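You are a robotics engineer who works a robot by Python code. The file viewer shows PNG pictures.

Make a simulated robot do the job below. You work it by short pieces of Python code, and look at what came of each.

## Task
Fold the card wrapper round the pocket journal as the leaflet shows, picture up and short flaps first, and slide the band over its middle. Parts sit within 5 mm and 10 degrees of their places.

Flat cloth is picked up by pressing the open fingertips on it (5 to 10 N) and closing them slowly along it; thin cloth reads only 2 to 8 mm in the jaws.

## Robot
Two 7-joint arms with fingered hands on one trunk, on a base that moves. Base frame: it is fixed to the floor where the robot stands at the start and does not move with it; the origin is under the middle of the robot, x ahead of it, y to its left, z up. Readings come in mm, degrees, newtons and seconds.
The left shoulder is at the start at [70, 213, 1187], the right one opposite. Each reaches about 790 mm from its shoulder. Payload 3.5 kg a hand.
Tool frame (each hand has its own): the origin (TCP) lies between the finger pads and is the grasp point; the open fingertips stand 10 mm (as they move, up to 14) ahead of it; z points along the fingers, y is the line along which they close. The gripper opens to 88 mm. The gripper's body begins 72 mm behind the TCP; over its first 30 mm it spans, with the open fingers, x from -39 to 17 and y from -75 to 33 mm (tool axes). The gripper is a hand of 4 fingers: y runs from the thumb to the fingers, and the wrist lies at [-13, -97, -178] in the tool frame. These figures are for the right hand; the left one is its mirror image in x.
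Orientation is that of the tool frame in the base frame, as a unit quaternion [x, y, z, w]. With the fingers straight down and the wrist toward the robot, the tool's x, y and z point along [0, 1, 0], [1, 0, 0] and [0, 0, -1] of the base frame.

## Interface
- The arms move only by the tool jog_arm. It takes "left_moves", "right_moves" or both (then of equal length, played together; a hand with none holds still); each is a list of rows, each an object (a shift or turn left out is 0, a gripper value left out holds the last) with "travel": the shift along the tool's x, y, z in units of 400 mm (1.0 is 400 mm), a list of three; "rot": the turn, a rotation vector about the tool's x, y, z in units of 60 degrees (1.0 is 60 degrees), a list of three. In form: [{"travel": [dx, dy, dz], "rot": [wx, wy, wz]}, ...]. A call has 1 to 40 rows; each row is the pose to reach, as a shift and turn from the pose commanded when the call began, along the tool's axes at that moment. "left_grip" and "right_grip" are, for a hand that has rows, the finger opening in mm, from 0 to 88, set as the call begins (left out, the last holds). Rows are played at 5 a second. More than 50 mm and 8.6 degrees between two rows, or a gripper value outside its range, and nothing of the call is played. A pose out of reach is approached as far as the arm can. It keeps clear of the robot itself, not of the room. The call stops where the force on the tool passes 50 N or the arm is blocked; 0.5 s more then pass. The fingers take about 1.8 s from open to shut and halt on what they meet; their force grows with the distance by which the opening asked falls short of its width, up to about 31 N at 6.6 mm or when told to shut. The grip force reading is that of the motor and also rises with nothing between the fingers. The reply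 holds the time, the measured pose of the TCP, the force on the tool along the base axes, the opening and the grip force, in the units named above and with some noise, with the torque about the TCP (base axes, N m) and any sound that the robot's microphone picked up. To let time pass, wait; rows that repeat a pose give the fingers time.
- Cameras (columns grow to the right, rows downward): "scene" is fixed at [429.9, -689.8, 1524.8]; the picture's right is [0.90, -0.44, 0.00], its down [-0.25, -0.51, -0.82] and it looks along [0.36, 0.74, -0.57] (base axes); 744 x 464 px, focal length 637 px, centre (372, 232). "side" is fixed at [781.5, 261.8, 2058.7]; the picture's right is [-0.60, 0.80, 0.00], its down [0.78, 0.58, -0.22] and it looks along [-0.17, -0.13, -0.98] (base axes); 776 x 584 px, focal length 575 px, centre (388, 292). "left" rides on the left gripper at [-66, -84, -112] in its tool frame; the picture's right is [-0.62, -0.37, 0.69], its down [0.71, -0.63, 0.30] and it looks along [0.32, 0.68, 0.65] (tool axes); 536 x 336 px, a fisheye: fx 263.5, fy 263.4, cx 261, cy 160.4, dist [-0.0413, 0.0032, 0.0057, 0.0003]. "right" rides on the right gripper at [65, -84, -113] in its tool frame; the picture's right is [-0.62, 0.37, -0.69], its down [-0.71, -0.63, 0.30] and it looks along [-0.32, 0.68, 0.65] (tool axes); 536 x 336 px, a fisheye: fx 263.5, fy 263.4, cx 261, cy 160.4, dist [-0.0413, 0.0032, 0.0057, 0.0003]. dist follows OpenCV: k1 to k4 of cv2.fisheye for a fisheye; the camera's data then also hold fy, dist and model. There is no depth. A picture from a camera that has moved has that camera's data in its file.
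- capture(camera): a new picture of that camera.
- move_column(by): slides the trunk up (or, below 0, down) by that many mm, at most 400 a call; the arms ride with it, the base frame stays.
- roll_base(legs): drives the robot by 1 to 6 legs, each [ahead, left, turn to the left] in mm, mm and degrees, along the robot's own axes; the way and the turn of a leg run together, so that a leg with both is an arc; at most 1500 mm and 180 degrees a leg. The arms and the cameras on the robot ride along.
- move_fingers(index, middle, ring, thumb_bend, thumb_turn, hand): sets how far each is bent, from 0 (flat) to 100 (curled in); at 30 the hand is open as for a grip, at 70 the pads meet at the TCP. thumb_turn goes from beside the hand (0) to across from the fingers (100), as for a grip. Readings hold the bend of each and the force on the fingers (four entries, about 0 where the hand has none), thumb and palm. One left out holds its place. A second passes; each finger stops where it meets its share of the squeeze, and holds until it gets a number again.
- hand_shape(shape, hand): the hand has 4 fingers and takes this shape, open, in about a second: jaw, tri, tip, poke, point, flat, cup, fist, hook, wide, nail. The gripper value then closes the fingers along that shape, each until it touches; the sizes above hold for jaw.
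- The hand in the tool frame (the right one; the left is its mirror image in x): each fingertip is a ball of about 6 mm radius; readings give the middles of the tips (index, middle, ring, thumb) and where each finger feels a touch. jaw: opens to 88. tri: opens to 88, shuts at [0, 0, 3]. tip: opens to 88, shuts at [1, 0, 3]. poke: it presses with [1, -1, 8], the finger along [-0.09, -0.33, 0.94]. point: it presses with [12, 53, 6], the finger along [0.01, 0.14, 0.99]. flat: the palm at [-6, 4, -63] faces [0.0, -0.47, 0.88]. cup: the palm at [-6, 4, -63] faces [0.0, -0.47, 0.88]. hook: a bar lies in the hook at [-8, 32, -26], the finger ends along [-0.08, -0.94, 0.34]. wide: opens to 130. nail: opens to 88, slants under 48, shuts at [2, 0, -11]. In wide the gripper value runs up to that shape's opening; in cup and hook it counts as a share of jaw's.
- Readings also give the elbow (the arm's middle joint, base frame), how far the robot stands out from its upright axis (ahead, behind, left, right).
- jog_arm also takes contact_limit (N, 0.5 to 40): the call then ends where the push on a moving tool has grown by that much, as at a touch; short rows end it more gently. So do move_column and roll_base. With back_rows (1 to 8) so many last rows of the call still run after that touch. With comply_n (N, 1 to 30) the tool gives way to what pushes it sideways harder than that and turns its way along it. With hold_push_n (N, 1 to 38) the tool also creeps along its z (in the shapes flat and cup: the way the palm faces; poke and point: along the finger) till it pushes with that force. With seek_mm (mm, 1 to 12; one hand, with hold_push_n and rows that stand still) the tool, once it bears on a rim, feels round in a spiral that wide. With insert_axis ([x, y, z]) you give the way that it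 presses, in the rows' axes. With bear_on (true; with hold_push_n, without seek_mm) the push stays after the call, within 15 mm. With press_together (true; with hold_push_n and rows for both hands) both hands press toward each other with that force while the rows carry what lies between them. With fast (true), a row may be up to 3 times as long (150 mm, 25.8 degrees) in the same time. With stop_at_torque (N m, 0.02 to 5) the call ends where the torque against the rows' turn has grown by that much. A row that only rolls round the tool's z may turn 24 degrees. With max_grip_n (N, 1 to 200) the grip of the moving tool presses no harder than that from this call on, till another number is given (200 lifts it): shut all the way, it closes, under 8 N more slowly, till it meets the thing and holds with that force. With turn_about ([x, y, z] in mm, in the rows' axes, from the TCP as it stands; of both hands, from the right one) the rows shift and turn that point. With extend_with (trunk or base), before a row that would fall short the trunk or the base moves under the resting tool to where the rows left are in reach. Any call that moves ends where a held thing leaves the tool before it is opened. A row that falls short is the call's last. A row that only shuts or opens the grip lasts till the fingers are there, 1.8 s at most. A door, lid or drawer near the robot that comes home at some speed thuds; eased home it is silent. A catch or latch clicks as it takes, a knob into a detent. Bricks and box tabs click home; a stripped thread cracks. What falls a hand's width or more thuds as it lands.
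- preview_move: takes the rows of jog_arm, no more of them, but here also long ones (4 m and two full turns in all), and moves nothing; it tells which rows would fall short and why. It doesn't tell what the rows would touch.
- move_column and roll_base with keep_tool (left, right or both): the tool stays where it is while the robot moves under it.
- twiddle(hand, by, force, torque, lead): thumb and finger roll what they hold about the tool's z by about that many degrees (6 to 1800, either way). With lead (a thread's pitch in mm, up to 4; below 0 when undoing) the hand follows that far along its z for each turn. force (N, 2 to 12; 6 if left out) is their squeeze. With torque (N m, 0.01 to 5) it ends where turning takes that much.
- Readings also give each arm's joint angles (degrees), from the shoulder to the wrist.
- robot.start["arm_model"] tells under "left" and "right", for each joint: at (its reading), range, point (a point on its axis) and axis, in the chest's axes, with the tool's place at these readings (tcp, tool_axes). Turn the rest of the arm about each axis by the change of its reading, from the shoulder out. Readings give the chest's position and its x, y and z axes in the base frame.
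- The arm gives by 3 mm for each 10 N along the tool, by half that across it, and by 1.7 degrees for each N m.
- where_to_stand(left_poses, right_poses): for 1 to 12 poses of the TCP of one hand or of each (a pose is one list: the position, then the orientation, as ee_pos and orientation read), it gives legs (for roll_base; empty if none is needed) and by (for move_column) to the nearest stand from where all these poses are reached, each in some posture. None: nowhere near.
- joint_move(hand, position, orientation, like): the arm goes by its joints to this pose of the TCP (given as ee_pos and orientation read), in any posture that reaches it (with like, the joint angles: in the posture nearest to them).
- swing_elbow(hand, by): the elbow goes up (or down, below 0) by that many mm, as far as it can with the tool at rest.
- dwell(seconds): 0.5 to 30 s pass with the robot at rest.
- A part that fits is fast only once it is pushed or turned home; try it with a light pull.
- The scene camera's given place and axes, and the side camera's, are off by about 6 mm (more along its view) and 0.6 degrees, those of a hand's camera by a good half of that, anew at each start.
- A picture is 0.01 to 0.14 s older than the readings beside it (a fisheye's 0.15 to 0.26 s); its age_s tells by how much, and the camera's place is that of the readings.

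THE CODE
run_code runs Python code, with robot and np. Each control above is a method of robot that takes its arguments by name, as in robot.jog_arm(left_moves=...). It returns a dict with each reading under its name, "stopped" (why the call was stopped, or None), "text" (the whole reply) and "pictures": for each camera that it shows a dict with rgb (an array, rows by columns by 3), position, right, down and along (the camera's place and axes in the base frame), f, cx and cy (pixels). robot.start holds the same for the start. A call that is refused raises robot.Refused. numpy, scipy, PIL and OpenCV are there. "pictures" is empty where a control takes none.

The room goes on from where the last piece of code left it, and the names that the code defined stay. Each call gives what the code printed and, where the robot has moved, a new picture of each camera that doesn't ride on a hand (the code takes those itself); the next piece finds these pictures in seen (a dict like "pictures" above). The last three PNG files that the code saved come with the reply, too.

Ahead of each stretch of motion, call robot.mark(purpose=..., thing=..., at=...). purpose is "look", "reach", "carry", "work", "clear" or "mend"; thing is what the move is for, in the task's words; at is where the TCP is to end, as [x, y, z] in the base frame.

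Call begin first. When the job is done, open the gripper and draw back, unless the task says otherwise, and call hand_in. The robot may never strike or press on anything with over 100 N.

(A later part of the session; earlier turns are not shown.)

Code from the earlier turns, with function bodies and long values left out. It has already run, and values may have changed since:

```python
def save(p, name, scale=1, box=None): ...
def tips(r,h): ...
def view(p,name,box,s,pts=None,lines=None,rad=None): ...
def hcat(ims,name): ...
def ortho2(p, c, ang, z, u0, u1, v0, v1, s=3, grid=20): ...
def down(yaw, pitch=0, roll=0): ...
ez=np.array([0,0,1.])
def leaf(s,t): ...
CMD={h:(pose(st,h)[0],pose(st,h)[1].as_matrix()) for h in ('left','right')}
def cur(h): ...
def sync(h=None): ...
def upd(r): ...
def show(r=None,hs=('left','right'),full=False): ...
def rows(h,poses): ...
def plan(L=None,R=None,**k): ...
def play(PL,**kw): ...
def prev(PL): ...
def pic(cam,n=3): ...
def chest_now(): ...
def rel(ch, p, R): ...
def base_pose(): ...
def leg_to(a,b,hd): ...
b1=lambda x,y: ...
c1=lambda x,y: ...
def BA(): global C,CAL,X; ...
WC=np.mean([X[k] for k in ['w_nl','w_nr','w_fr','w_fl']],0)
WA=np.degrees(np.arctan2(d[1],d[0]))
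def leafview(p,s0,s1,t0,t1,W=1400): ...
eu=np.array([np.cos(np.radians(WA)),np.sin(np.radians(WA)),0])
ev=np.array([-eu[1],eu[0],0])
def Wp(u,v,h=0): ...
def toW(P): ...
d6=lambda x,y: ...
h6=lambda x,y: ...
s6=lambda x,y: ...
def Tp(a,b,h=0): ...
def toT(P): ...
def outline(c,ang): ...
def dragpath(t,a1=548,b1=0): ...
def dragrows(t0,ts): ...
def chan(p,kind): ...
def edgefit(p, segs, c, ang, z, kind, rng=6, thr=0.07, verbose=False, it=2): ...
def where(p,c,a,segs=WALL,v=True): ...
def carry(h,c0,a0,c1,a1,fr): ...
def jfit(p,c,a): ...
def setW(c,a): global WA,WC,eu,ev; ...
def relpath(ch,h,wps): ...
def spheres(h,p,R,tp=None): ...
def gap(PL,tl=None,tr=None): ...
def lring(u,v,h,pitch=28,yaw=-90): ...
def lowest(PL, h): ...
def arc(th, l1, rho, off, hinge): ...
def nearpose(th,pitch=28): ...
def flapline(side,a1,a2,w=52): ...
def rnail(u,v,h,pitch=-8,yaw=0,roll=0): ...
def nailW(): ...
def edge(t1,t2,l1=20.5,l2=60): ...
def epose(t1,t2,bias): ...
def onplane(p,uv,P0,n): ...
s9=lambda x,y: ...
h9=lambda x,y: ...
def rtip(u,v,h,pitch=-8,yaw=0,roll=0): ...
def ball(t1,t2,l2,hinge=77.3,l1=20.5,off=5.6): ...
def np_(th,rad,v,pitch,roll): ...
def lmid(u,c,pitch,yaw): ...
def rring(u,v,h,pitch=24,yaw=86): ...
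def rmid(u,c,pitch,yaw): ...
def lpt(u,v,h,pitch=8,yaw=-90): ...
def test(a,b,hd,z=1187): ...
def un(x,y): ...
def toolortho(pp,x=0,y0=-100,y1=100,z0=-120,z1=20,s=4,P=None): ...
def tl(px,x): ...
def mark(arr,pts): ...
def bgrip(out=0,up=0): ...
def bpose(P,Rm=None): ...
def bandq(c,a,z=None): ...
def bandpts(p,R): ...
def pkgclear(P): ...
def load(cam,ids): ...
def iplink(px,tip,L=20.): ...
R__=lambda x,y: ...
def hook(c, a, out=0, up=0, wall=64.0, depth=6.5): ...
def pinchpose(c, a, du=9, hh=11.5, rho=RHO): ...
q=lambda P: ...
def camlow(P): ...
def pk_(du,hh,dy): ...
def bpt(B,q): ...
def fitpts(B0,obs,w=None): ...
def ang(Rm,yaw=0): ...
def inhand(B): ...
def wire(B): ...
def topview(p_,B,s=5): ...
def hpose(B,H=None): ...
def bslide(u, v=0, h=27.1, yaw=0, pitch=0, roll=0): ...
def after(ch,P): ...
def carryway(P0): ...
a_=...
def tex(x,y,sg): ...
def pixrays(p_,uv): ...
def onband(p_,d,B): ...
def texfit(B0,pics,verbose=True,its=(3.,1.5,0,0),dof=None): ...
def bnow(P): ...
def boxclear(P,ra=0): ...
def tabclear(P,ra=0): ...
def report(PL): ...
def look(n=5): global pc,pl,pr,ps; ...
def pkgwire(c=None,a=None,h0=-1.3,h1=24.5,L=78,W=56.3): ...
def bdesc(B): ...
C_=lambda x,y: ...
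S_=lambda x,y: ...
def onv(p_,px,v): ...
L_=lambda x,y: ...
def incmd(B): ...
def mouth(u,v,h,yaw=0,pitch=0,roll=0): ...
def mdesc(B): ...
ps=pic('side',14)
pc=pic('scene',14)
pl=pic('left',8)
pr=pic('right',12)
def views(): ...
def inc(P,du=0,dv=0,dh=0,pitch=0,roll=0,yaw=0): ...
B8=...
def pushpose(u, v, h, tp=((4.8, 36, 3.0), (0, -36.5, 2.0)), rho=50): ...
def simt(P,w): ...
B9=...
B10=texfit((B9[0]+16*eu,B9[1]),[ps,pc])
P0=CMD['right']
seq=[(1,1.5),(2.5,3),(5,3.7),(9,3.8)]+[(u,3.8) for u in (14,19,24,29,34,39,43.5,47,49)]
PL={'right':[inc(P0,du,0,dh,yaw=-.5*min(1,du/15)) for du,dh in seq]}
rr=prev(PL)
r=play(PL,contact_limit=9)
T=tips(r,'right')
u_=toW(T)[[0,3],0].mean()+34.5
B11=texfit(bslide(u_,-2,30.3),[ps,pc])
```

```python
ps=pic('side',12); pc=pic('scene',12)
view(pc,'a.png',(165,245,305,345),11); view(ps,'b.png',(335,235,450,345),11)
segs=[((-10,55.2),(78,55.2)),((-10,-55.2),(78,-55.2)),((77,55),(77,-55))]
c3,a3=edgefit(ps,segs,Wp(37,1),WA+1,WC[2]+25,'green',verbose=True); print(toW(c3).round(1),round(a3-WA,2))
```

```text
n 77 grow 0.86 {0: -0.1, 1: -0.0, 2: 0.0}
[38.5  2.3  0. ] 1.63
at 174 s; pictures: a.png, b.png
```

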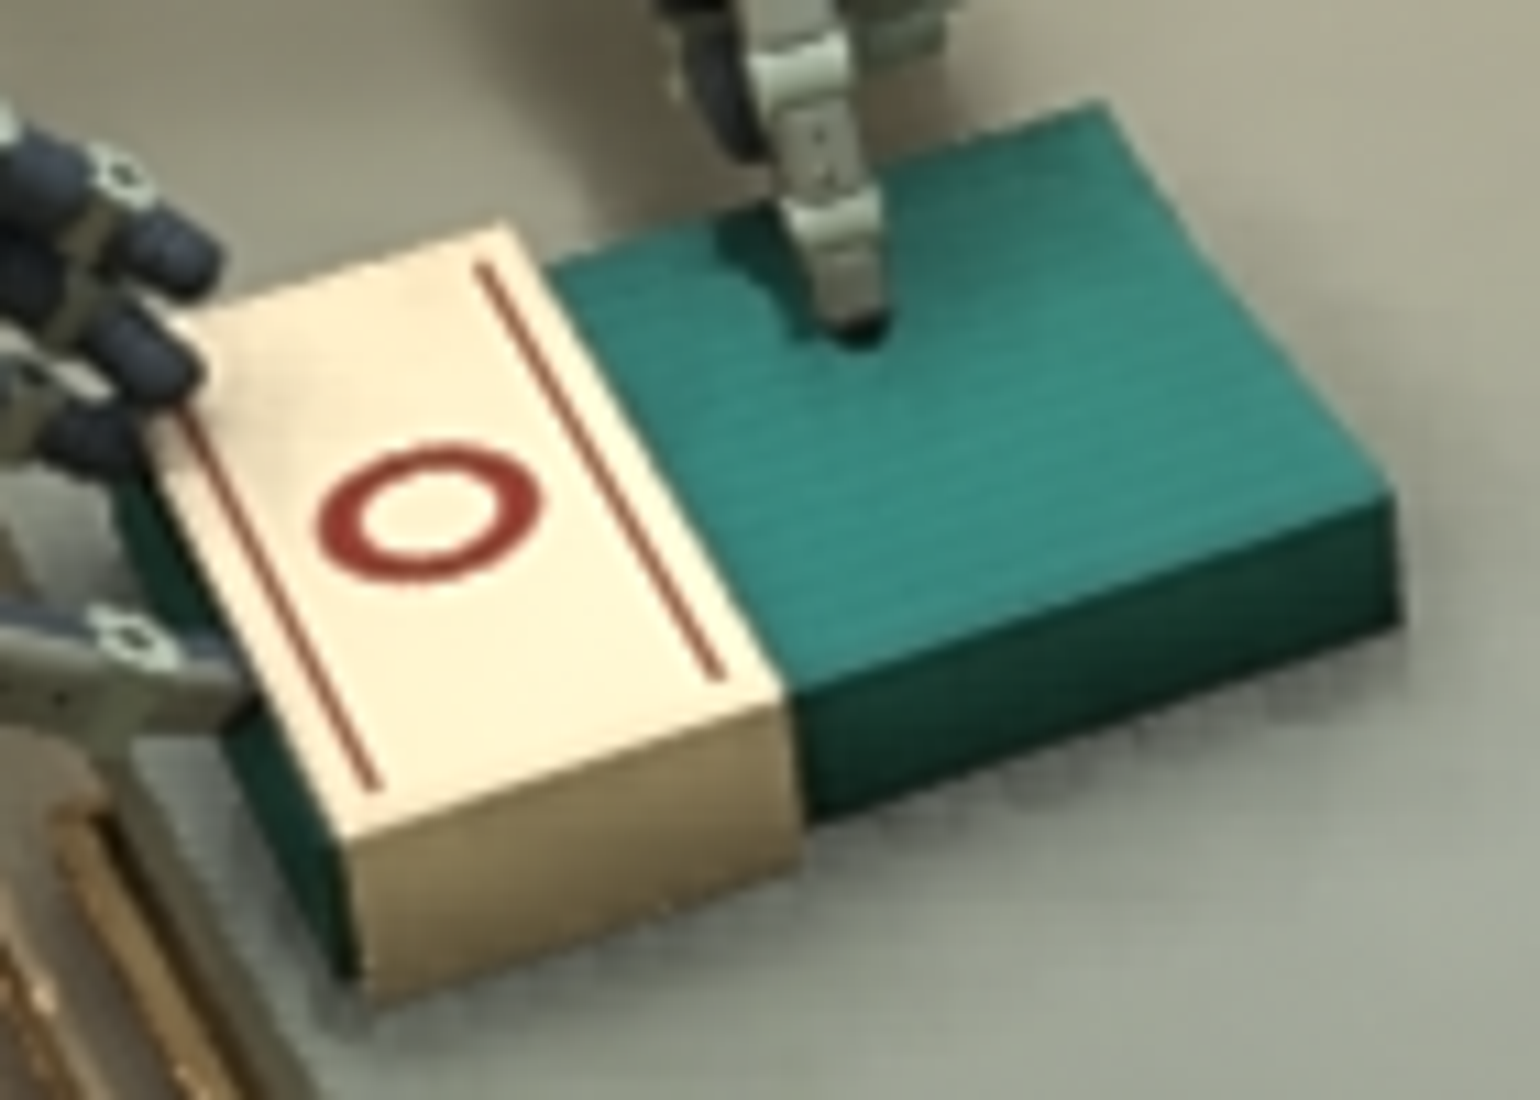

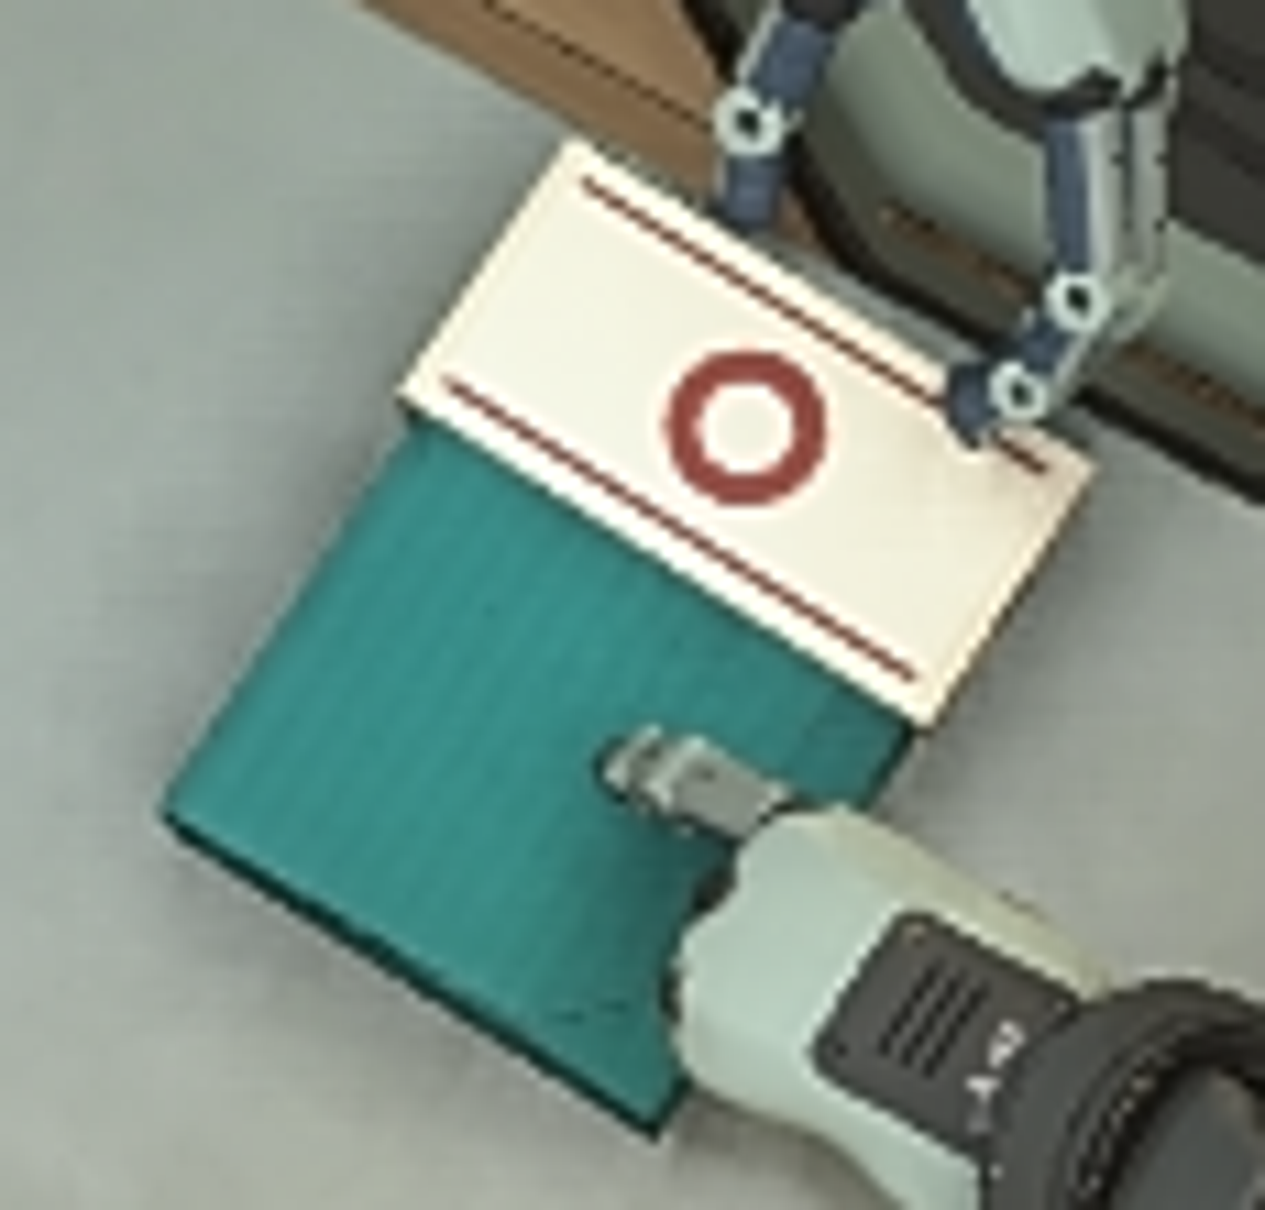

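```python
P0=CMD['right']
def widepose(u,v,a=1.3,up=0):
    Rm=down(WA+90+a); return (Wp(u,v,30.3+up)-Rm@np.array([-7,1.0,-11.5]),Rm)
hov=widepose(-7.5,-.8,up=15)
back=[inc(P0,-4,0,0),inc(P0,-9,0,.5),inc(P0,-13,0,2.5)]
wayR=[inc(P0,-16,0,14,pitch=7),(Wp(-40,-1,54),down(WA+90.6,1.5,-24)),(Wp(-20,-2,48),down(WA+91.2,0,-5)),hov]
sync('left'); L0_=CMD['left']
wayL=[(L0_[0]+8*ez-1.5*eu,L0_[1]),(L0_[0]+15*ez+4*eu,L0_[1]),(L0_[0]+15*ez+36*eu+3*ev,L0_[1]),(L0_[0]+8*ez+41*eu+3.5*ev,L0_[1])]
saved=CMD['right']; CMD['right']=back[-1]
PL=plan(L=wayL,R=wayR,n=11,smooth=1); CMD['right']=saved
WT=[[5.3,69.8,-11.6],[-8.9,71.2,-11.2],[-22.9,70.8,-14.9],[.2,-71.3,-13]]
print('gap',gap(PL,tr=WT))
for i,P in enumerate(PL['right']):
    w=min(130,47+14*i); y=w/2+6; z=np.interp(w,[60,88,114,130],[3,2,-6,-12]); t=toW(P[0]+np.array([[5,y,z],[-9,y,z],[-23,y,z-3],[0,-y,z-1]])@P[1].T); print(i,w,t[:,[0,2]].round().tolist())
ext=[widepose(-7.5,-.8),widepose(38,1)]
rr=robot.preview_move(right_moves=rows('right',back+PL['right']+ext)); print(rr['text'].split('\n')[0])
rr2=robot.preview_move(left_moves=rows('left',PL['left'])); print(rr2['text'].split('\n')[0])
print('gap at end',gap({'left':[PL['left'][-1]],'right':[ext[-1]]},tr=WT))
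```

```text
gap [92, 90, 88, 88, 88, 88, 86, 85, 83, 79, 75]
0 47 [[-54.0, 39.0], [-44.0, 49.0], [-37.0, 62.0], [-54.0, 40.0]]
1 61 [[-54.0, 45.0], [-44.0, 54.0], [-35.0, 66.0], [-54.0, 45.0]]
2 75 [[-52.0, 48.0], [-41.0, 56.0], [-32.0, 67.0], [-52.0, 48.0]]
3 89 [[-50.0, 50.0], [-38.0, 57.0], [-28.0, 67.0], [-48.0, 50.0]]
4 103 [[-48.0, 55.0], [-36.0, 61.0], [-25.0, 70.0], [-45.0, 54.0]]
5 117 [[-46.0, 59.0], [-34.0, 65.0], [-22.0, 73.0], [-41.0, 59.0]]
6 130 [[-43.0, 63.0], [-29.0, 67.0], [-17.0, 74.0], [-36.0, 63.0]]
7 130 [[-37.0, 62.0], [-23.0, 65.0], [-10.0, 71.0], [-30.0, 62.0]]
8 130 [[-31.0, 59.0], [-17.0, 61.0], [-3.0, 65.0], [-23.0, 60.0]]
9 130 [[-25.0, 53.0], [-11.0, 54.0], [3.0, 57.0], [-17.0, 54.0]]
10 130 [[-21.0, 46.0], [-7.0, 46.0], [7.0, 49.0], [-13.0, 47.0]]
every row is in reach
every row is in reach
gap at end [29]
at 174 s; pictures: scene, side
```

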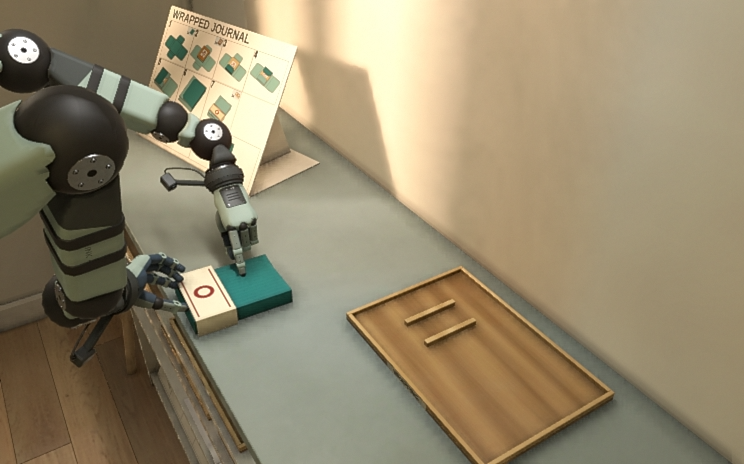

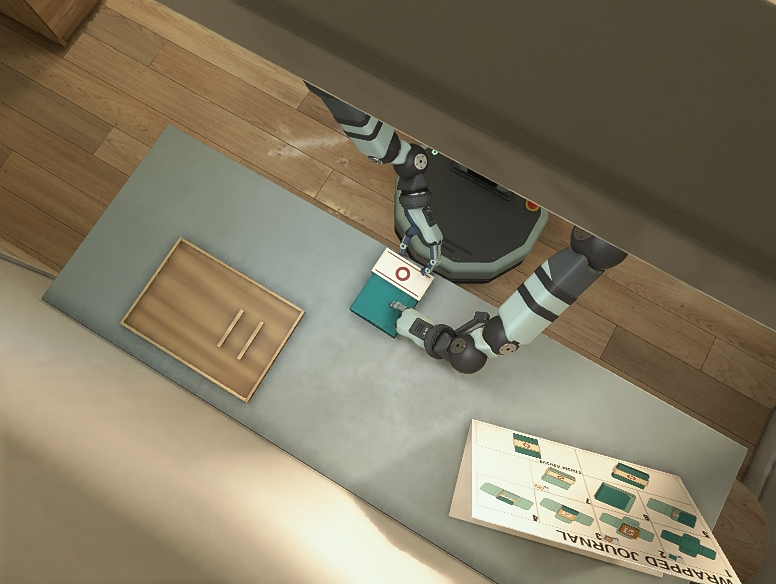

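```python
import inspect
look(200)
print(CMD)
for k,v in PL.items(): print(k,len(v))
print(back)
a=view(ps,'a.png',(335,200,470,345),5)
b=view(pc,'b.png',(120,245,305,360),5)
```

```text
{'left': (array([607.2, 176.4, 880.8]), array([[ 1. ,  0.1,  0. ],
       [ 0.1, -1. , -0.2],
       [ 0. ,  0.2, -1. ]])), 'right': (array([497.1, 103.4, 896.8]), array([[-0.6, -0. ,  0.8],
       [ 0. ,  1. ,  0. ],
       [-0.8,  0.1, -0.6]]))}
left 11
right 11
[(array([493.1, 103.2, 896.8]), array([[-0.6, -0. ,  0.8],
       [ 0. ,  1. ,  0. ],
       [-0.8,  0.1, -0.6]])), (array([488.1, 103. , 897.3]), array([[-0.6, -0. ,  0.8],
       [ 0. ,  1. ,  0. ],
       [-0.8,  0.1, -0.6]])), (array([484.1, 102.8, 899.3]), array([[-0.6, -0. ,  0.8],
       [ 0. ,  1. ,  0. ],
       [-0.8,  0.1, -0.6]]))]
at 174 s; pictures: a.png, b.png
```

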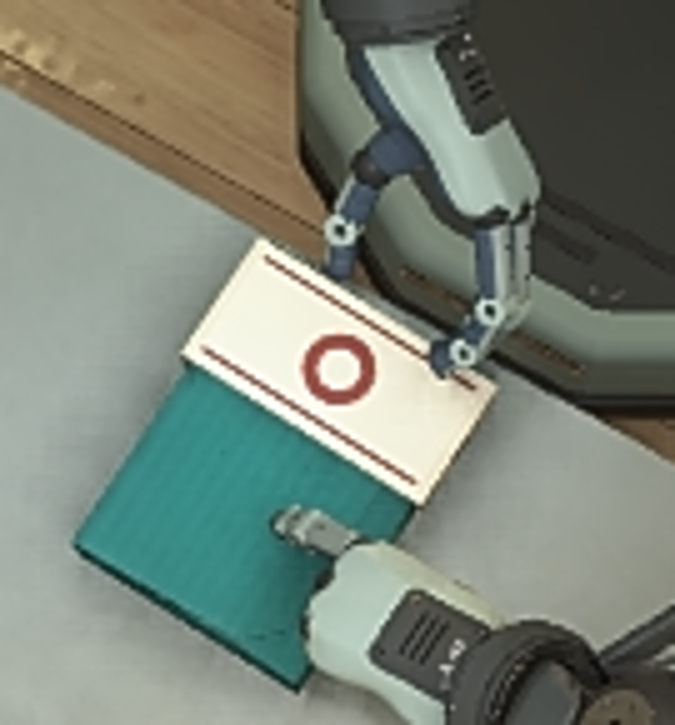

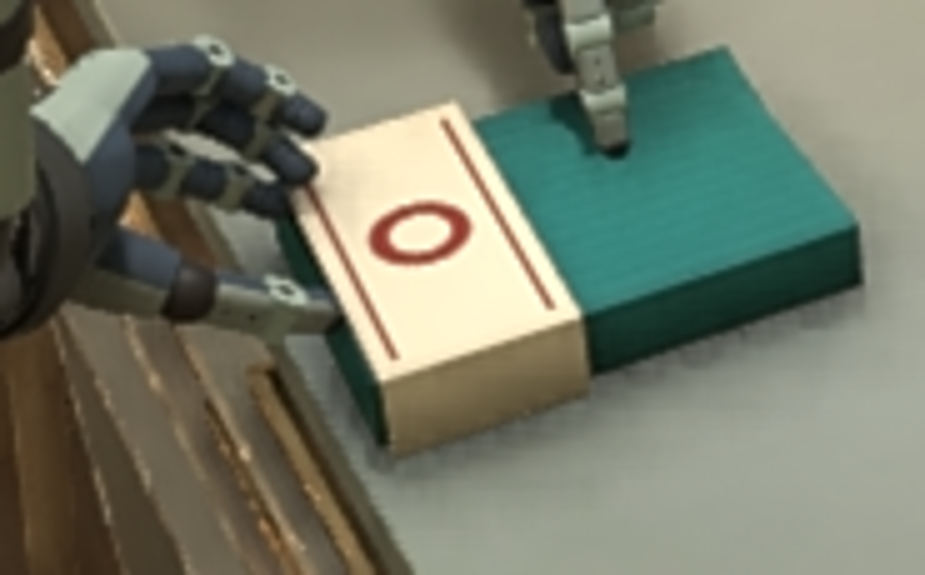

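```python
robot.mark(purpose='mend',thing='band',at=[float(x) for x in PL['right'][-1][0]])
r=play({'right':back}); show(r)
if not r['stopped']:
    print(gap(PL,tr=WT))
    r=play(PL,right_grip=130); show(r)
look(210)
a=view(ps,'a.png',(335,200,470,345),5)
b=view(pc,'b.png',(120,215,305,360),5)
```

```text
t 175.6 stopped stopped in row 3 (right hand): the held thing left the tool; the commanded pose is now the measured one base [41.5, 42.3, 6.5] chest [44.9, 44.2, 1188.8]
  left [606.5 175.1 880.4] y [0.047, -0.986, 0.162] z [0.01, -0.161, -0.987] F [3.3, 0.9, 8.7] M [-0.48, 0.11, 0.17] w 80.4 g 0.1 point
     q [96.0, 16.2, 34.8, 56.3, -14.1, -51.1, -91.8] ff [8.5, 0.0, 0.0, 0.0, 0.0, 0.0] tips [[-11.7, 53.5, -0.7], [7.1, -6.3, -47.8], [21.2, -8.4, -52.6], [-15.2, 25.9, -22.2]]
  right [489.1 101.6 897.8] y [-0.004, 0.998, 0.057] z [0.761, 0.041, -0.648] F [0.9, 0.3, -0.6] M [0.0, -0.01, -0.01] w 58.9 g 0.0 wide
     q [111.6, 1.3, 21.0, 124.1, -31.7, 57.0, -122.4] ff [0.0, 0.1, 0.0, 0.0, 0.0, 0.0] tips [[5.2, 35.9, 2.4], [-9.4, 35.5, 2.5], [-23.0, 36.3, -0.3], [-0.1, -35.5, 1.7]]
   left_still pressing with 9
   left_touch [[-13.5, 54.2, 3.2], None, None, None]
   right joints allow a turn about the tool's z of [10.0, -60.0]
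   stopped in row 3 (right hand) the held thing left the tool; the commanded pose is now the measured one
at 176 s; pictures: scene, side, a.png, b.png
```

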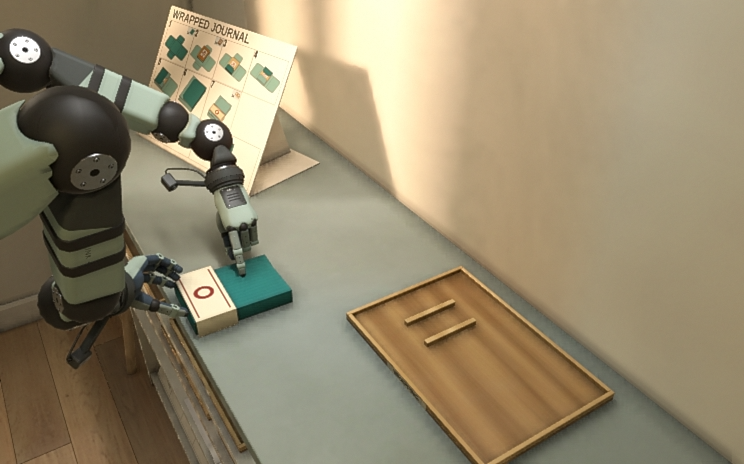

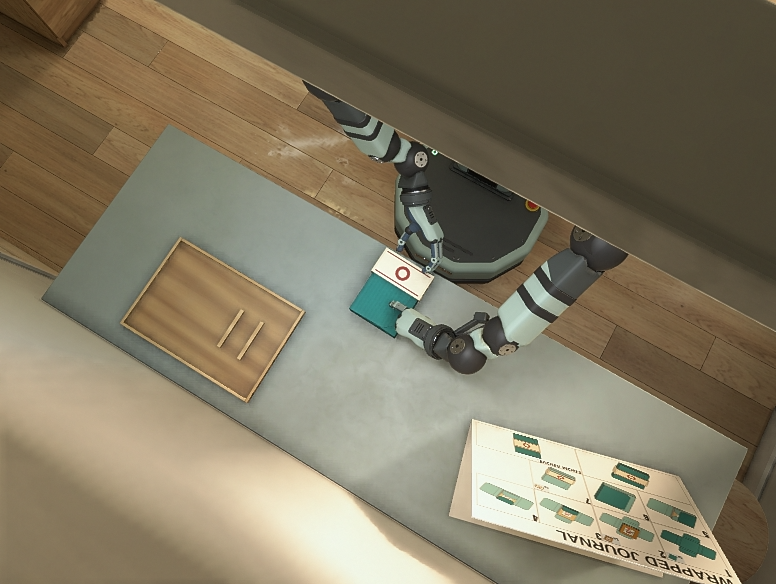

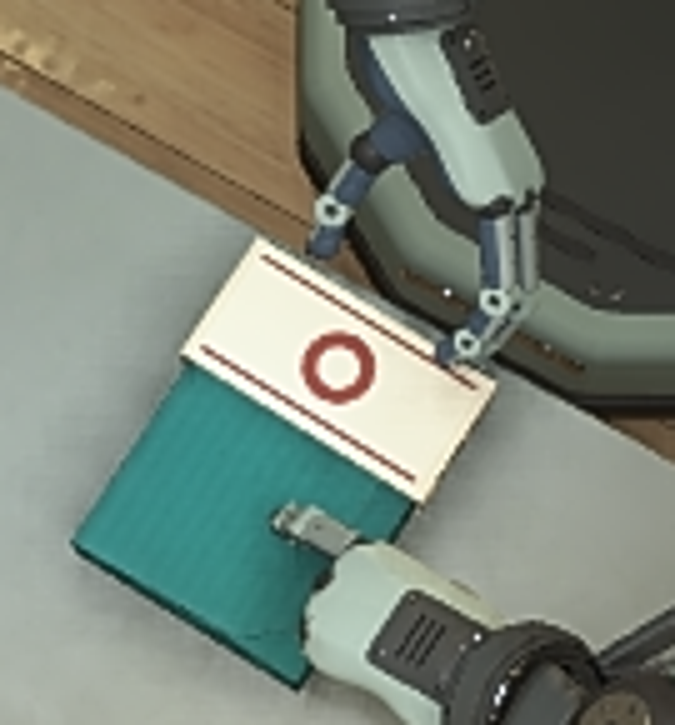

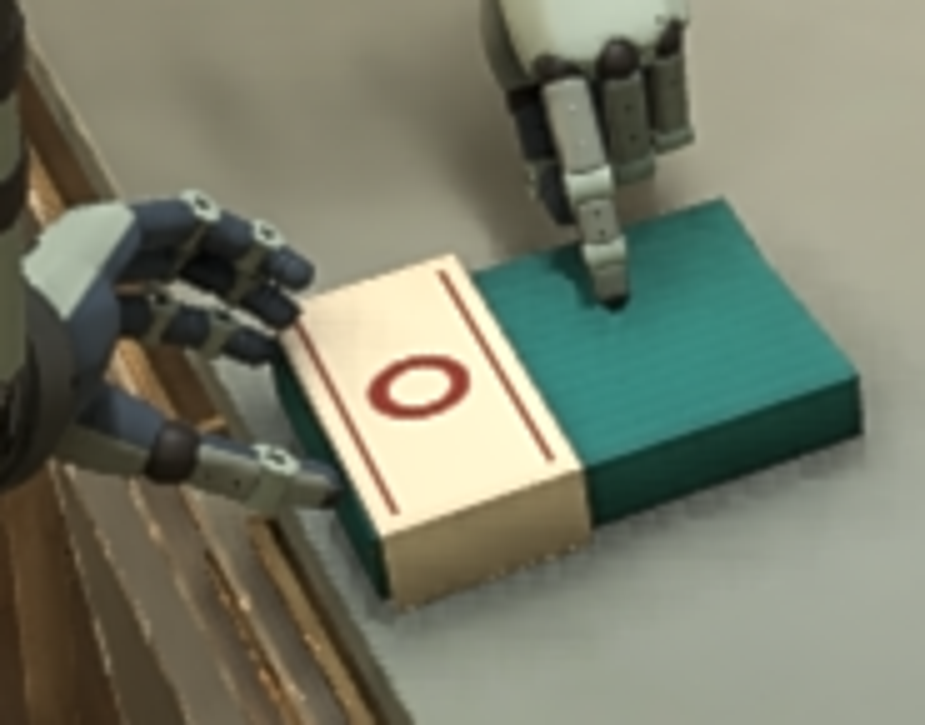

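```python
print(WT)
T60=np.array([[5.2,35.9,2.4],[-9.4,35.5,2.5],[-23.0,36.3,-0.3],[-0.1,-35.5,1.7]])
for P in [CMD['right'],back[-1]]+PL['right']:
    print(np.round(toW(P[0]),1),[np.round(toW(P[0]+P[1]@t),0).tolist() for t in T60[[0,3]]],[np.round(toW(P[0]+P[1]@np.array(t)),0).tolist() for t in np.array(WT)[[0,2,3]]])
for P in [CMD['left']]+PL['left']:
    print(np.round(toW(P[0]+P[1]@np.array([-11.7,53.5,-.7])),1))
```

```text
[[5.3, 69.8, -11.6], [-8.9, 71.2, -11.2], [-22.9, 70.8, -14.9], [0.2, -71.3, -13]]
[-47.9  -1.3  36.6] [[-48.0, 35.0, 33.0], [-48.0, -37.0, 34.0]] [[-58.0, 69.0, 44.0], [-42.0, 68.0, 68.0], [-61.0, -73.0, 41.0]]
[-52.9   0.1  38.1] [[-53.0, 36.0, 35.0], [-53.0, -35.0, 35.0]] [[-62.0, 70.0, 46.0], [-47.0, 69.0, 69.0], [-66.0, -71.0, 42.0]]
[-54.    0.1  43.1] [[-54.0, 36.0, 40.0], [-54.0, -35.0, 40.0]] [[-63.0, 70.0, 51.0], [-46.0, 69.0, 74.0], [-67.0, -71.0, 48.0]]
[-53.8  -0.   48.3] [[-54.0, 36.0, 45.0], [-54.0, -35.0, 45.0]] [[-62.0, 70.0, 57.0], [-44.0, 69.0, 78.0], [-66.0, -71.0, 54.0]]
[-51.1  -0.2  51. ] [[-53.0, 36.0, 48.0], [-51.0, -36.0, 48.0]] [[-60.0, 70.0, 60.0], [-40.0, 69.0, 80.0], [-61.0, -72.0, 58.0]]
[-47.1  -0.5  52.1] [[-50.0, 36.0, 49.0], [-47.0, -36.0, 49.0]] [[-57.0, 69.0, 62.0], [-35.0, 69.0, 80.0], [-55.0, -72.0, 60.0]]
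[-42.9  -0.8  53. ] [[-46.0, 35.0, 50.0], [-42.0, -36.0, 50.0]] [[-53.0, 69.0, 63.0], [-29.0, 69.0, 79.0], [-49.0, -72.0, 62.0]]
[-38.4  -1.1  53.1] [[-43.0, 35.0, 50.0], [-37.0, -37.0, 51.0]] [[-48.0, 68.0, 63.0], [-24.0, 69.0, 77.0], [-43.0, -73.0, 63.0]]
[-33.3  -1.3  52. ] [[-38.0, 35.0, 49.0], [-32.0, -37.0, 50.0]] [[-43.0, 68.0, 63.0], [-17.0, 69.0, 74.0], [-36.0, -73.0, 63.0]]
[-28.   -1.6  50.4] [[-33.0, 34.0, 47.0], [-27.0, -37.0, 48.0]] [[-37.0, 68.0, 61.0], [-10.0, 69.0, 71.0], [-30.0, -73.0, 62.0]]
[-22.7  -1.8  47.2] [[-28.0, 34.0, 44.0], [-22.0, -37.0, 45.0]] [[-31.0, 68.0, 58.0], [-3.0, 69.0, 65.0], [-23.0, -73.0, 60.0]]
[-17.9  -1.9  41.1] [[-24.0, 34.0, 39.0], [-17.0, -37.0, 39.0]] [[-25.0, 68.0, 52.0], [3.0, 69.0, 57.0], [-17.0, -73.0, 54.0]]
[-14.5  -2.   33.8] [[-20.0, 34.0, 31.0], [-14.0, -37.0, 32.0]] [[-21.0, 68.0, 45.0], [7.0, 69.0, 49.0], [-13.0, -73.0, 47.0]]
[62.1 15.6 28.9]
[61.5 15.6 32.4]
[61.9 15.6 37.1]
[64.7 15.7 41.2]
[69.5 16.  43.4]
[75.  16.5 43.9]
[80.7 17.  43.9]
[86.5 17.6 43.9]
[92.2 18.1 43.9]
[97.4 18.6 42.7]
[100.9  18.9  39.8]
[103.1  19.1  36.9]
at 176 s; pictures: none, as the robot has not moved
```

```python
print(gap(PL,tr=WT))
r=play(PL,right_grip=130); show(r)
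look(210)
a=view(ps,'a.png',(335,200,470,345),5)
b=view(pc,'b.png',(120,215,305,360),5)
c=view(pl,'c.png',(0,0,536,336),2)
```

```text
[92, 90, 88, 88, 88, 88, 86, 85, 83, 79, 75]
t 178.9 stopped None base [41.4, 42.3, 6.5] chest [44.4, 43.9, 1188.2]
  left [645.  181.9 882.8] y [0.04, -0.988, 0.148] z [0.005, -0.148, -0.989] F [0.6, 1.1, 0.9] M [-0.04, 0.01, 0.0] w 0.0 g 0.1 point
     q [86.9, 9.1, 39.7, 31.3, -12.3, -65.2, -91.0] ff [0.5, 0.0, 0.0, 0.0, 0.1, 0.1] tips [[-12.1, 52.9, 0.5], [7.1, -6.3, -47.8], [21.2, -8.4, -52.6], [-15.2, 25.9, -22.2]]
  right [522.4 104.3 895.4] y [-0.064, 0.998, -0.002] z [-0.004, -0.002, -1.0] F [0.2, 1.0, -0.5] M [0.01, 0.0, 0.0] w 129.6 g 0.0 wide
     q [114.9, 6.5, 27.7, 91.0, -9.5, -21.1, -78.2] ff [0.1, 0.1, 0.0, 0.0, 0.0, 0.1] tips [[5.8, 70.7, -12.1], [-9.2, 71.6, -11.0], [-22.6, 71.5, -13.6], [0.7, -71.3, -13.4]]
   left_touch [[-12.1, 52.3, 5.5], None, None, None]
   left joints allow a turn about the tool's z of [0.0, -150.0]
   right joints allow a turn about the tool's z of [130.0, -120.0]
at 179 s; pictures: scene, side, a.png, b.png, c.png
```

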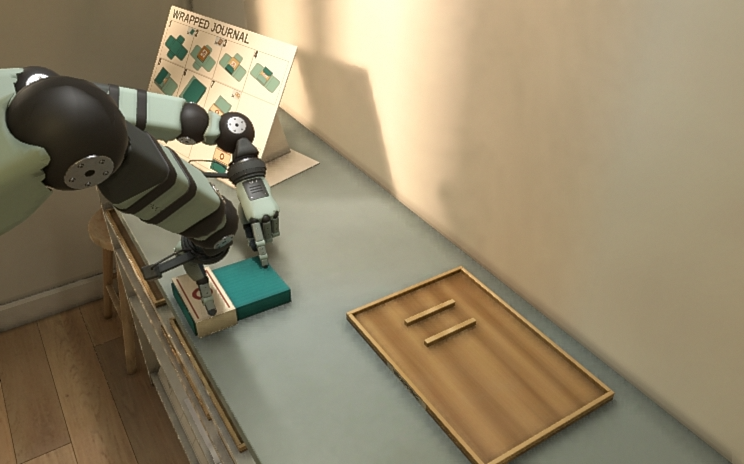

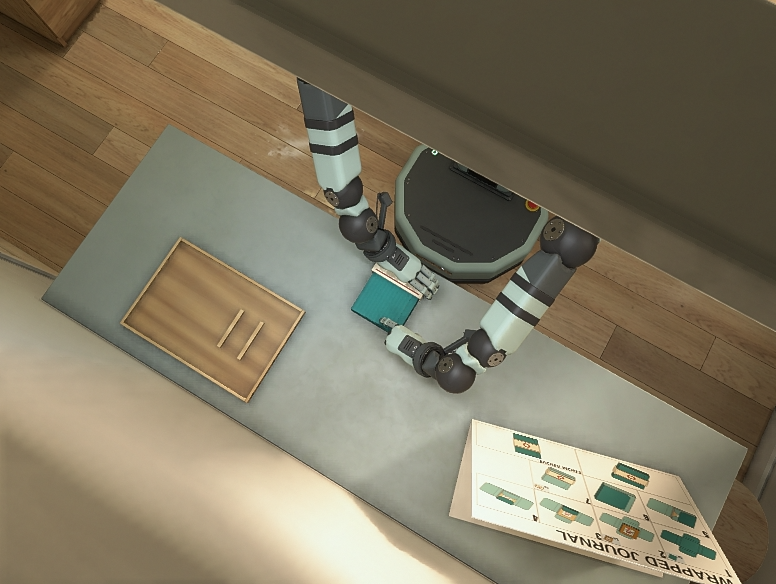

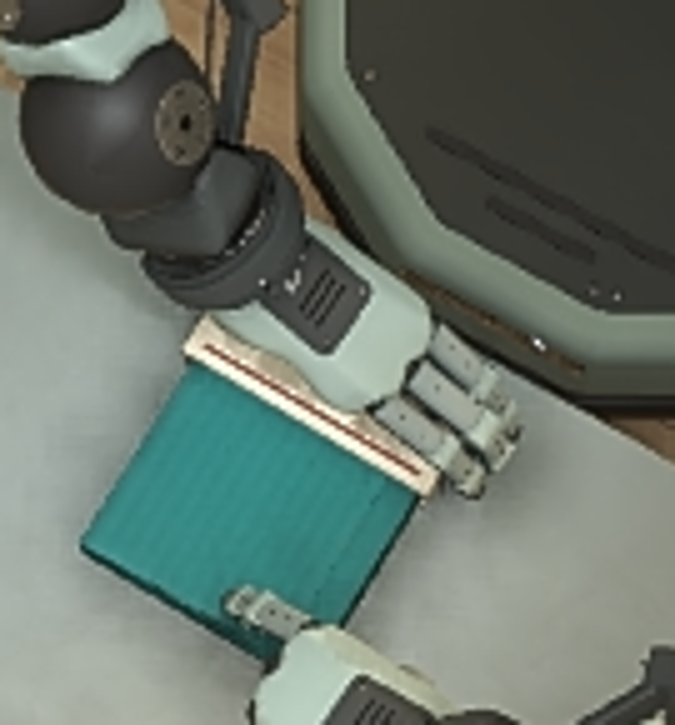

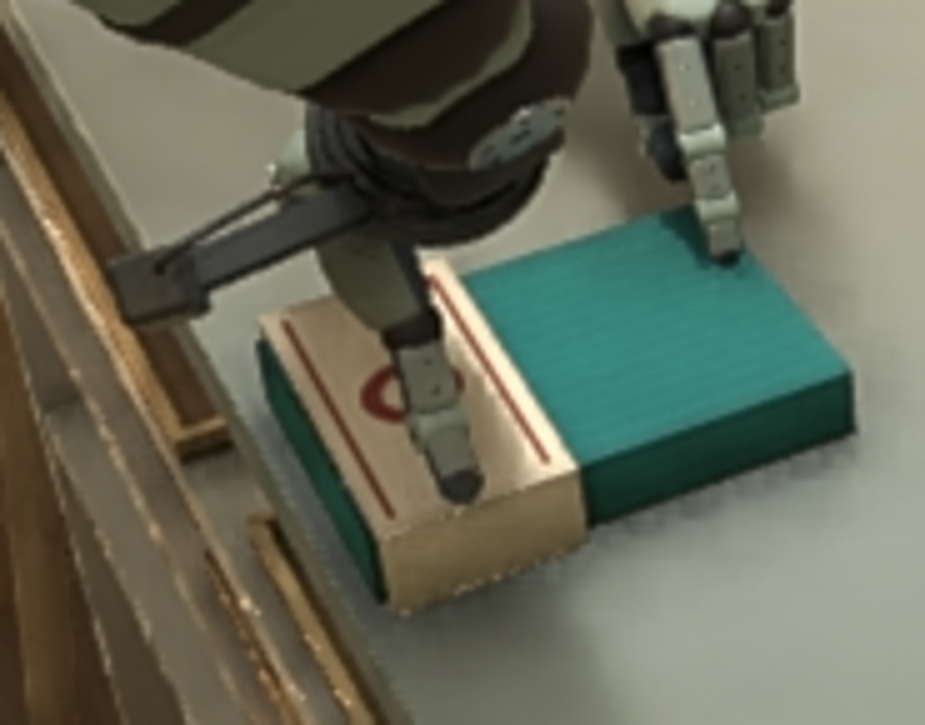

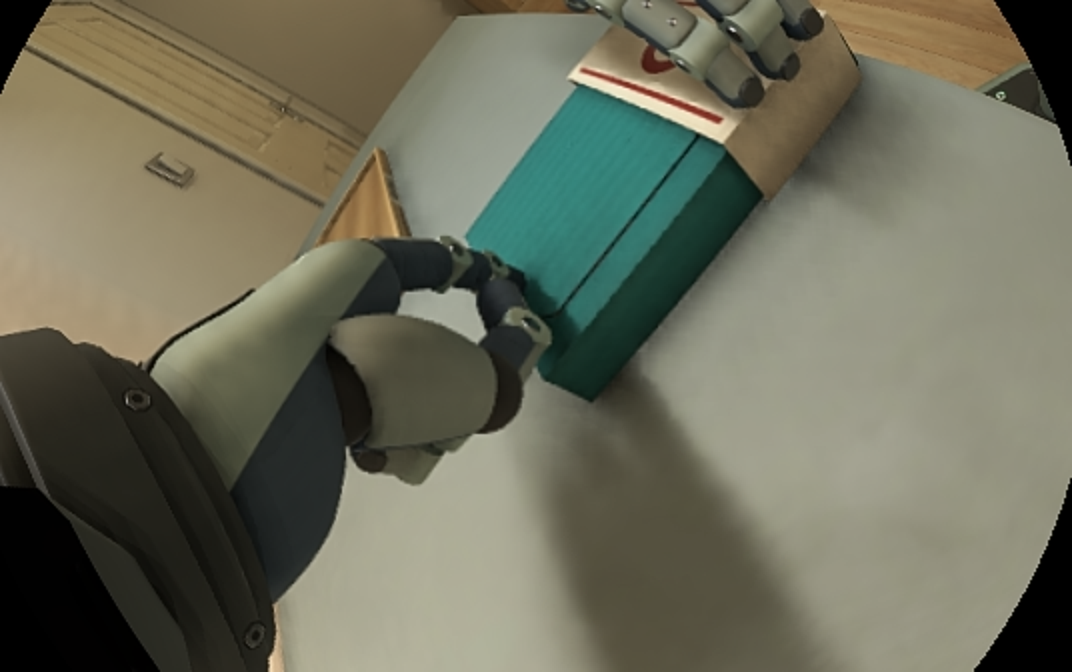

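```python
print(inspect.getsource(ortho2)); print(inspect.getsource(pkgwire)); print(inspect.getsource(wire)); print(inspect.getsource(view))
o=ortho2(ps,WC,WA,26,-70,140,-90,90,5,10)[0]
save(o,'a.png')
c,a_=edgefit(ps,[((-10,55.2),(78,55.2)),((-10,-55.2),(78,-55.2)),((77,55),(77,-55))],Wp(37,2.3,0),WA+1.6,Wp(0,0,26)[2],'green',verbose=True)
print(toW(c),a_-WA)
print(tips(r,'left'),tips(r,'right'))
c=view(pr,'c.png',(0,0,536,336),2)
```

```text
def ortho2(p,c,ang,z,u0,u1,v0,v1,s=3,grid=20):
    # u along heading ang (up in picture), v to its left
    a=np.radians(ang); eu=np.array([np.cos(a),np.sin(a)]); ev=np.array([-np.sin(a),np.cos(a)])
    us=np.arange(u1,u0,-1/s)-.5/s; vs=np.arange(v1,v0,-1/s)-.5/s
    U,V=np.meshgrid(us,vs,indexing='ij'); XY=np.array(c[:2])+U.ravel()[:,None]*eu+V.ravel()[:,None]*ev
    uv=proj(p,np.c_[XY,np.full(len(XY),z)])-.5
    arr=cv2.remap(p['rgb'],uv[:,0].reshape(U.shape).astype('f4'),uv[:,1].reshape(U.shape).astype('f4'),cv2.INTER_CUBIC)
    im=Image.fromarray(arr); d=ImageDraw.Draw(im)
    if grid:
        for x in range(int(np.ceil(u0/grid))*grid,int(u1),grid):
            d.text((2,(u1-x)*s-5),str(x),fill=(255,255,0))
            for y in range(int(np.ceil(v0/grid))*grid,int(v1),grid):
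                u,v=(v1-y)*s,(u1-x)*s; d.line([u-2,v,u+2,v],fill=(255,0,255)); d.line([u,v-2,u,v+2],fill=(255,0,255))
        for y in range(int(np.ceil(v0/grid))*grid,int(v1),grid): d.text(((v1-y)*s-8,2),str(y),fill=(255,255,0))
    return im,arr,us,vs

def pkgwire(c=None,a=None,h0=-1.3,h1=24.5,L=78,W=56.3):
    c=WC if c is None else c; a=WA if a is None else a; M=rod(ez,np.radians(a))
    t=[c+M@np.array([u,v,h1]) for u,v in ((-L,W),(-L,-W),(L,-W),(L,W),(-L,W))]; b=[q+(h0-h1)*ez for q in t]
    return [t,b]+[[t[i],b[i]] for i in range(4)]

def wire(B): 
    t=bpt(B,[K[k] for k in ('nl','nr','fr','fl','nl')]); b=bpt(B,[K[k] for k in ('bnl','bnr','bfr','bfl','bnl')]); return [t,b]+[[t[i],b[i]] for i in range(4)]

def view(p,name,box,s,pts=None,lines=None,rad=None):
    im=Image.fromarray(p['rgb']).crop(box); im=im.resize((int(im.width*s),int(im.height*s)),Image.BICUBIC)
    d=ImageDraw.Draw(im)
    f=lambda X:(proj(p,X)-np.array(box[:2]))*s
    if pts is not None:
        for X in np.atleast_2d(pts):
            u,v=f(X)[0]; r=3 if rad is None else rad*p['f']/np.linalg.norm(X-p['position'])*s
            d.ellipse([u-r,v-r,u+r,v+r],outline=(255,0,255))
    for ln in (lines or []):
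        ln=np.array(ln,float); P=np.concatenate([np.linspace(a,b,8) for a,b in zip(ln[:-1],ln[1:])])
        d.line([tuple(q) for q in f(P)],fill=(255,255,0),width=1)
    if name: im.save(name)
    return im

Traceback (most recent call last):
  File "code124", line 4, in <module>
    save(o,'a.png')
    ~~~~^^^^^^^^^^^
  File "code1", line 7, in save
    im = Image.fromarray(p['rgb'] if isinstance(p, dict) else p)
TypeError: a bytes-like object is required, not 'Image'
at 179 s; pictures: none, as the robot has not moved
```

```python
o=ortho2(ps,WC,WA,Wp(0,0,26)[2],-70,140,-90,90,5,10)[0]
o.save('a.png')
c,a_=edgefit(ps,[((-10,55.2),(60,55.2)),((-10,-55.2),(78,-55.2)),((77,10),(77,-55))],Wp(37,2.3,0),WA+1.6,Wp(0,0,26)[2],'green',verbose=True)
print(toW(c),a_-WA)
print(tips(r,'left'),tips(r,'right'))
c=view(pr,'c.png',(0,0,536,336),2)
```

```text
n 69 grow 0.68 {0: 0.0, 1: -0.0, 2: 0.0}
[36.2  2.9  0. ] 3.192019869180848
[[635.  129.1 890.1]
 [651.6 195.5 929.1]
 [665.6 198.8 933.6]
 [630.7 159.  908.6]] [[512.1 174.5 907.4]
 [527.  176.4 906.2]
 [540.4 177.1 908.8]
 [526.3  33.1 908.9]]
at 179 s; pictures: a.png, c.png
```

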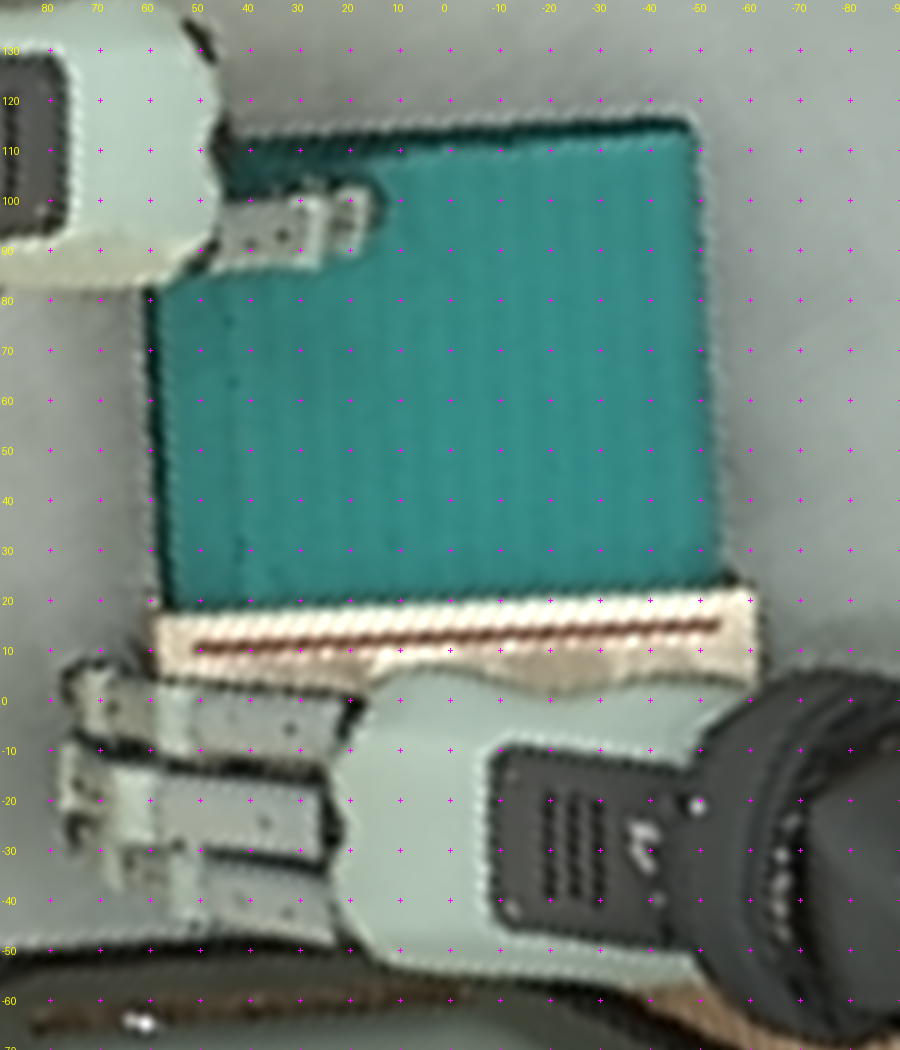

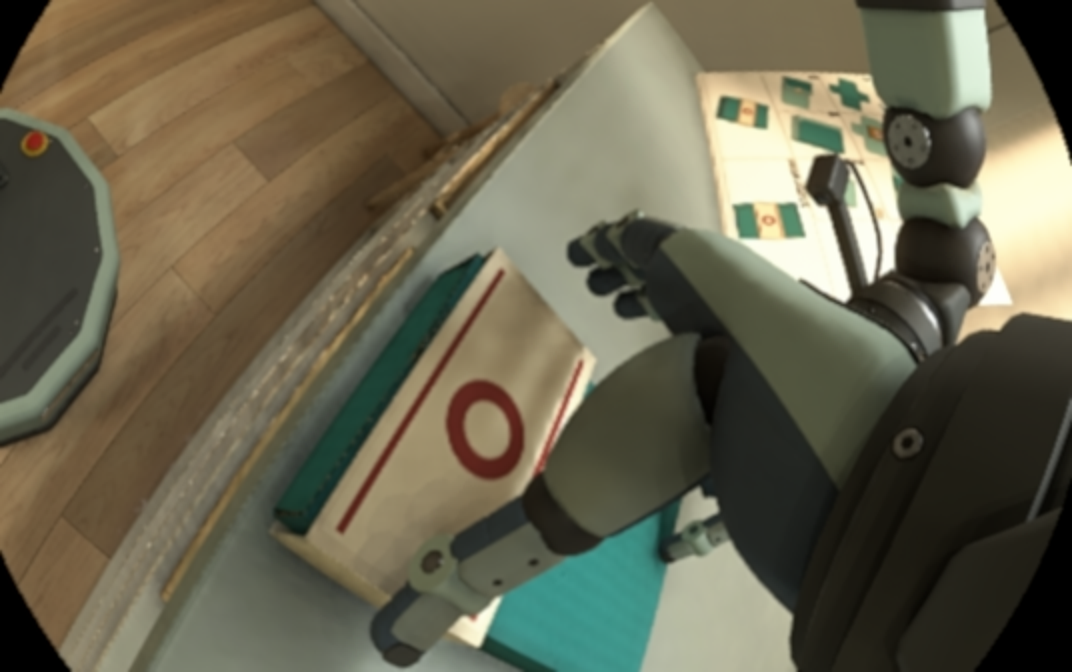

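```python
robot.mark(purpose='work',thing='card wrapper',at=[float(x) for x in CMD['left'][0]-4*ez])
r=upd(robot.jog_arm(left_moves=[dict(travel=[0,0,0],rot=[0,0,0])]*5,hold_push_n=9,bear_on=True)); sync('left'); show(r)
look(220)
o=ortho2(ps,WC,WA,Wp(0,0,30.3)[2],-70,140,-90,90,5,10)[0]
o.save('a.png')
c,a_=edgefit(ps,[((-10,55.2),(60,55.2)),((-10,-55.2),(78,-55.2)),((77,10),(77,-55))],Wp(37,2.3,0),WA+3,Wp(0,0,26)[2],'green',verbose=True)
print(toW(c),a_-WA)
print([toW(t).round(1) for t in tips(r,'left')[:1]],[toW(t).round(1) for t in tips(r,'right')])
B=bslide(-9,-1.2,30.3,2.6)
b=view(pc,'b.png',(120,215,305,360),5,lines=wire(B))
c_=view(pr,'c.png',(0,0,536,336),2,lines=wire(B))
```

```text
t 180.4 stopped None base [41.4, 42.4, 6.5] chest [43.1, 45.2, 1189.6]
  left [645.5 180.8 879.7] y [0.04, -0.986, 0.159] z [0.007, -0.159, -0.987] F [-0.1, 2.9, 8.8] M [-0.49, 0.1, 0.01] w 0.0 g 0.1 point
     q [85.1, 8.4, 40.9, 28.5, -12.2, -66.4, -91.5] ff [8.9, 0.0, 0.0, 0.0, 0.0, 0.1] tips [[-11.9, 54.4, 0.6], [7.1, -6.3, -47.8], [21.2, -8.4, -52.6], [-15.2, 25.9, -22.2]]
  right [522.4 104.4 896.4] y [-0.064, 0.998, -0.002] z [-0.002, -0.002, -1.0] F [0.1, -0.1, 0.0] M [0.01, 0.02, 0.0] w 129.6 g 0.1 wide
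     q [114.8, 6.5, 27.7, 90.9, -9.5, -21.2, -78.2] ff [0.0, 0.1, 0.0, 0.1, 0.1, 0.0] tips [[5.8, 70.7, -12.1], [-9.2, 71.6, -11.0], [-22.6, 71.5, -13.6], [0.7, -71.3, -13.4]]
   left_mean force [0.15, 1.85, 5.97]
   left_still pressing with 9
   left_touch [[-12.1, 53.6, 3.0], None, None, None]
   right_mean force [0.16, 0.04, 0.2]
   left joints allow a turn about the tool's z of [0.0, -150.0]
  n 71 grow 1.15 {0: 0.0, 1: 0.0, 2: 0.0}
[35.8  2.4  0. ] 3.0606400224814156
[array([99.7, 17.5, 26.6])] [array([-21.9,  70.6,  47.2]), array([-6.9, 71.9, 46. ]), array([ 6.5, 72.1, 48.6]), array([-13.6, -71.2,  48.7])]
at 180 s; pictures: scene, side, a.png, b.png, c.png
```

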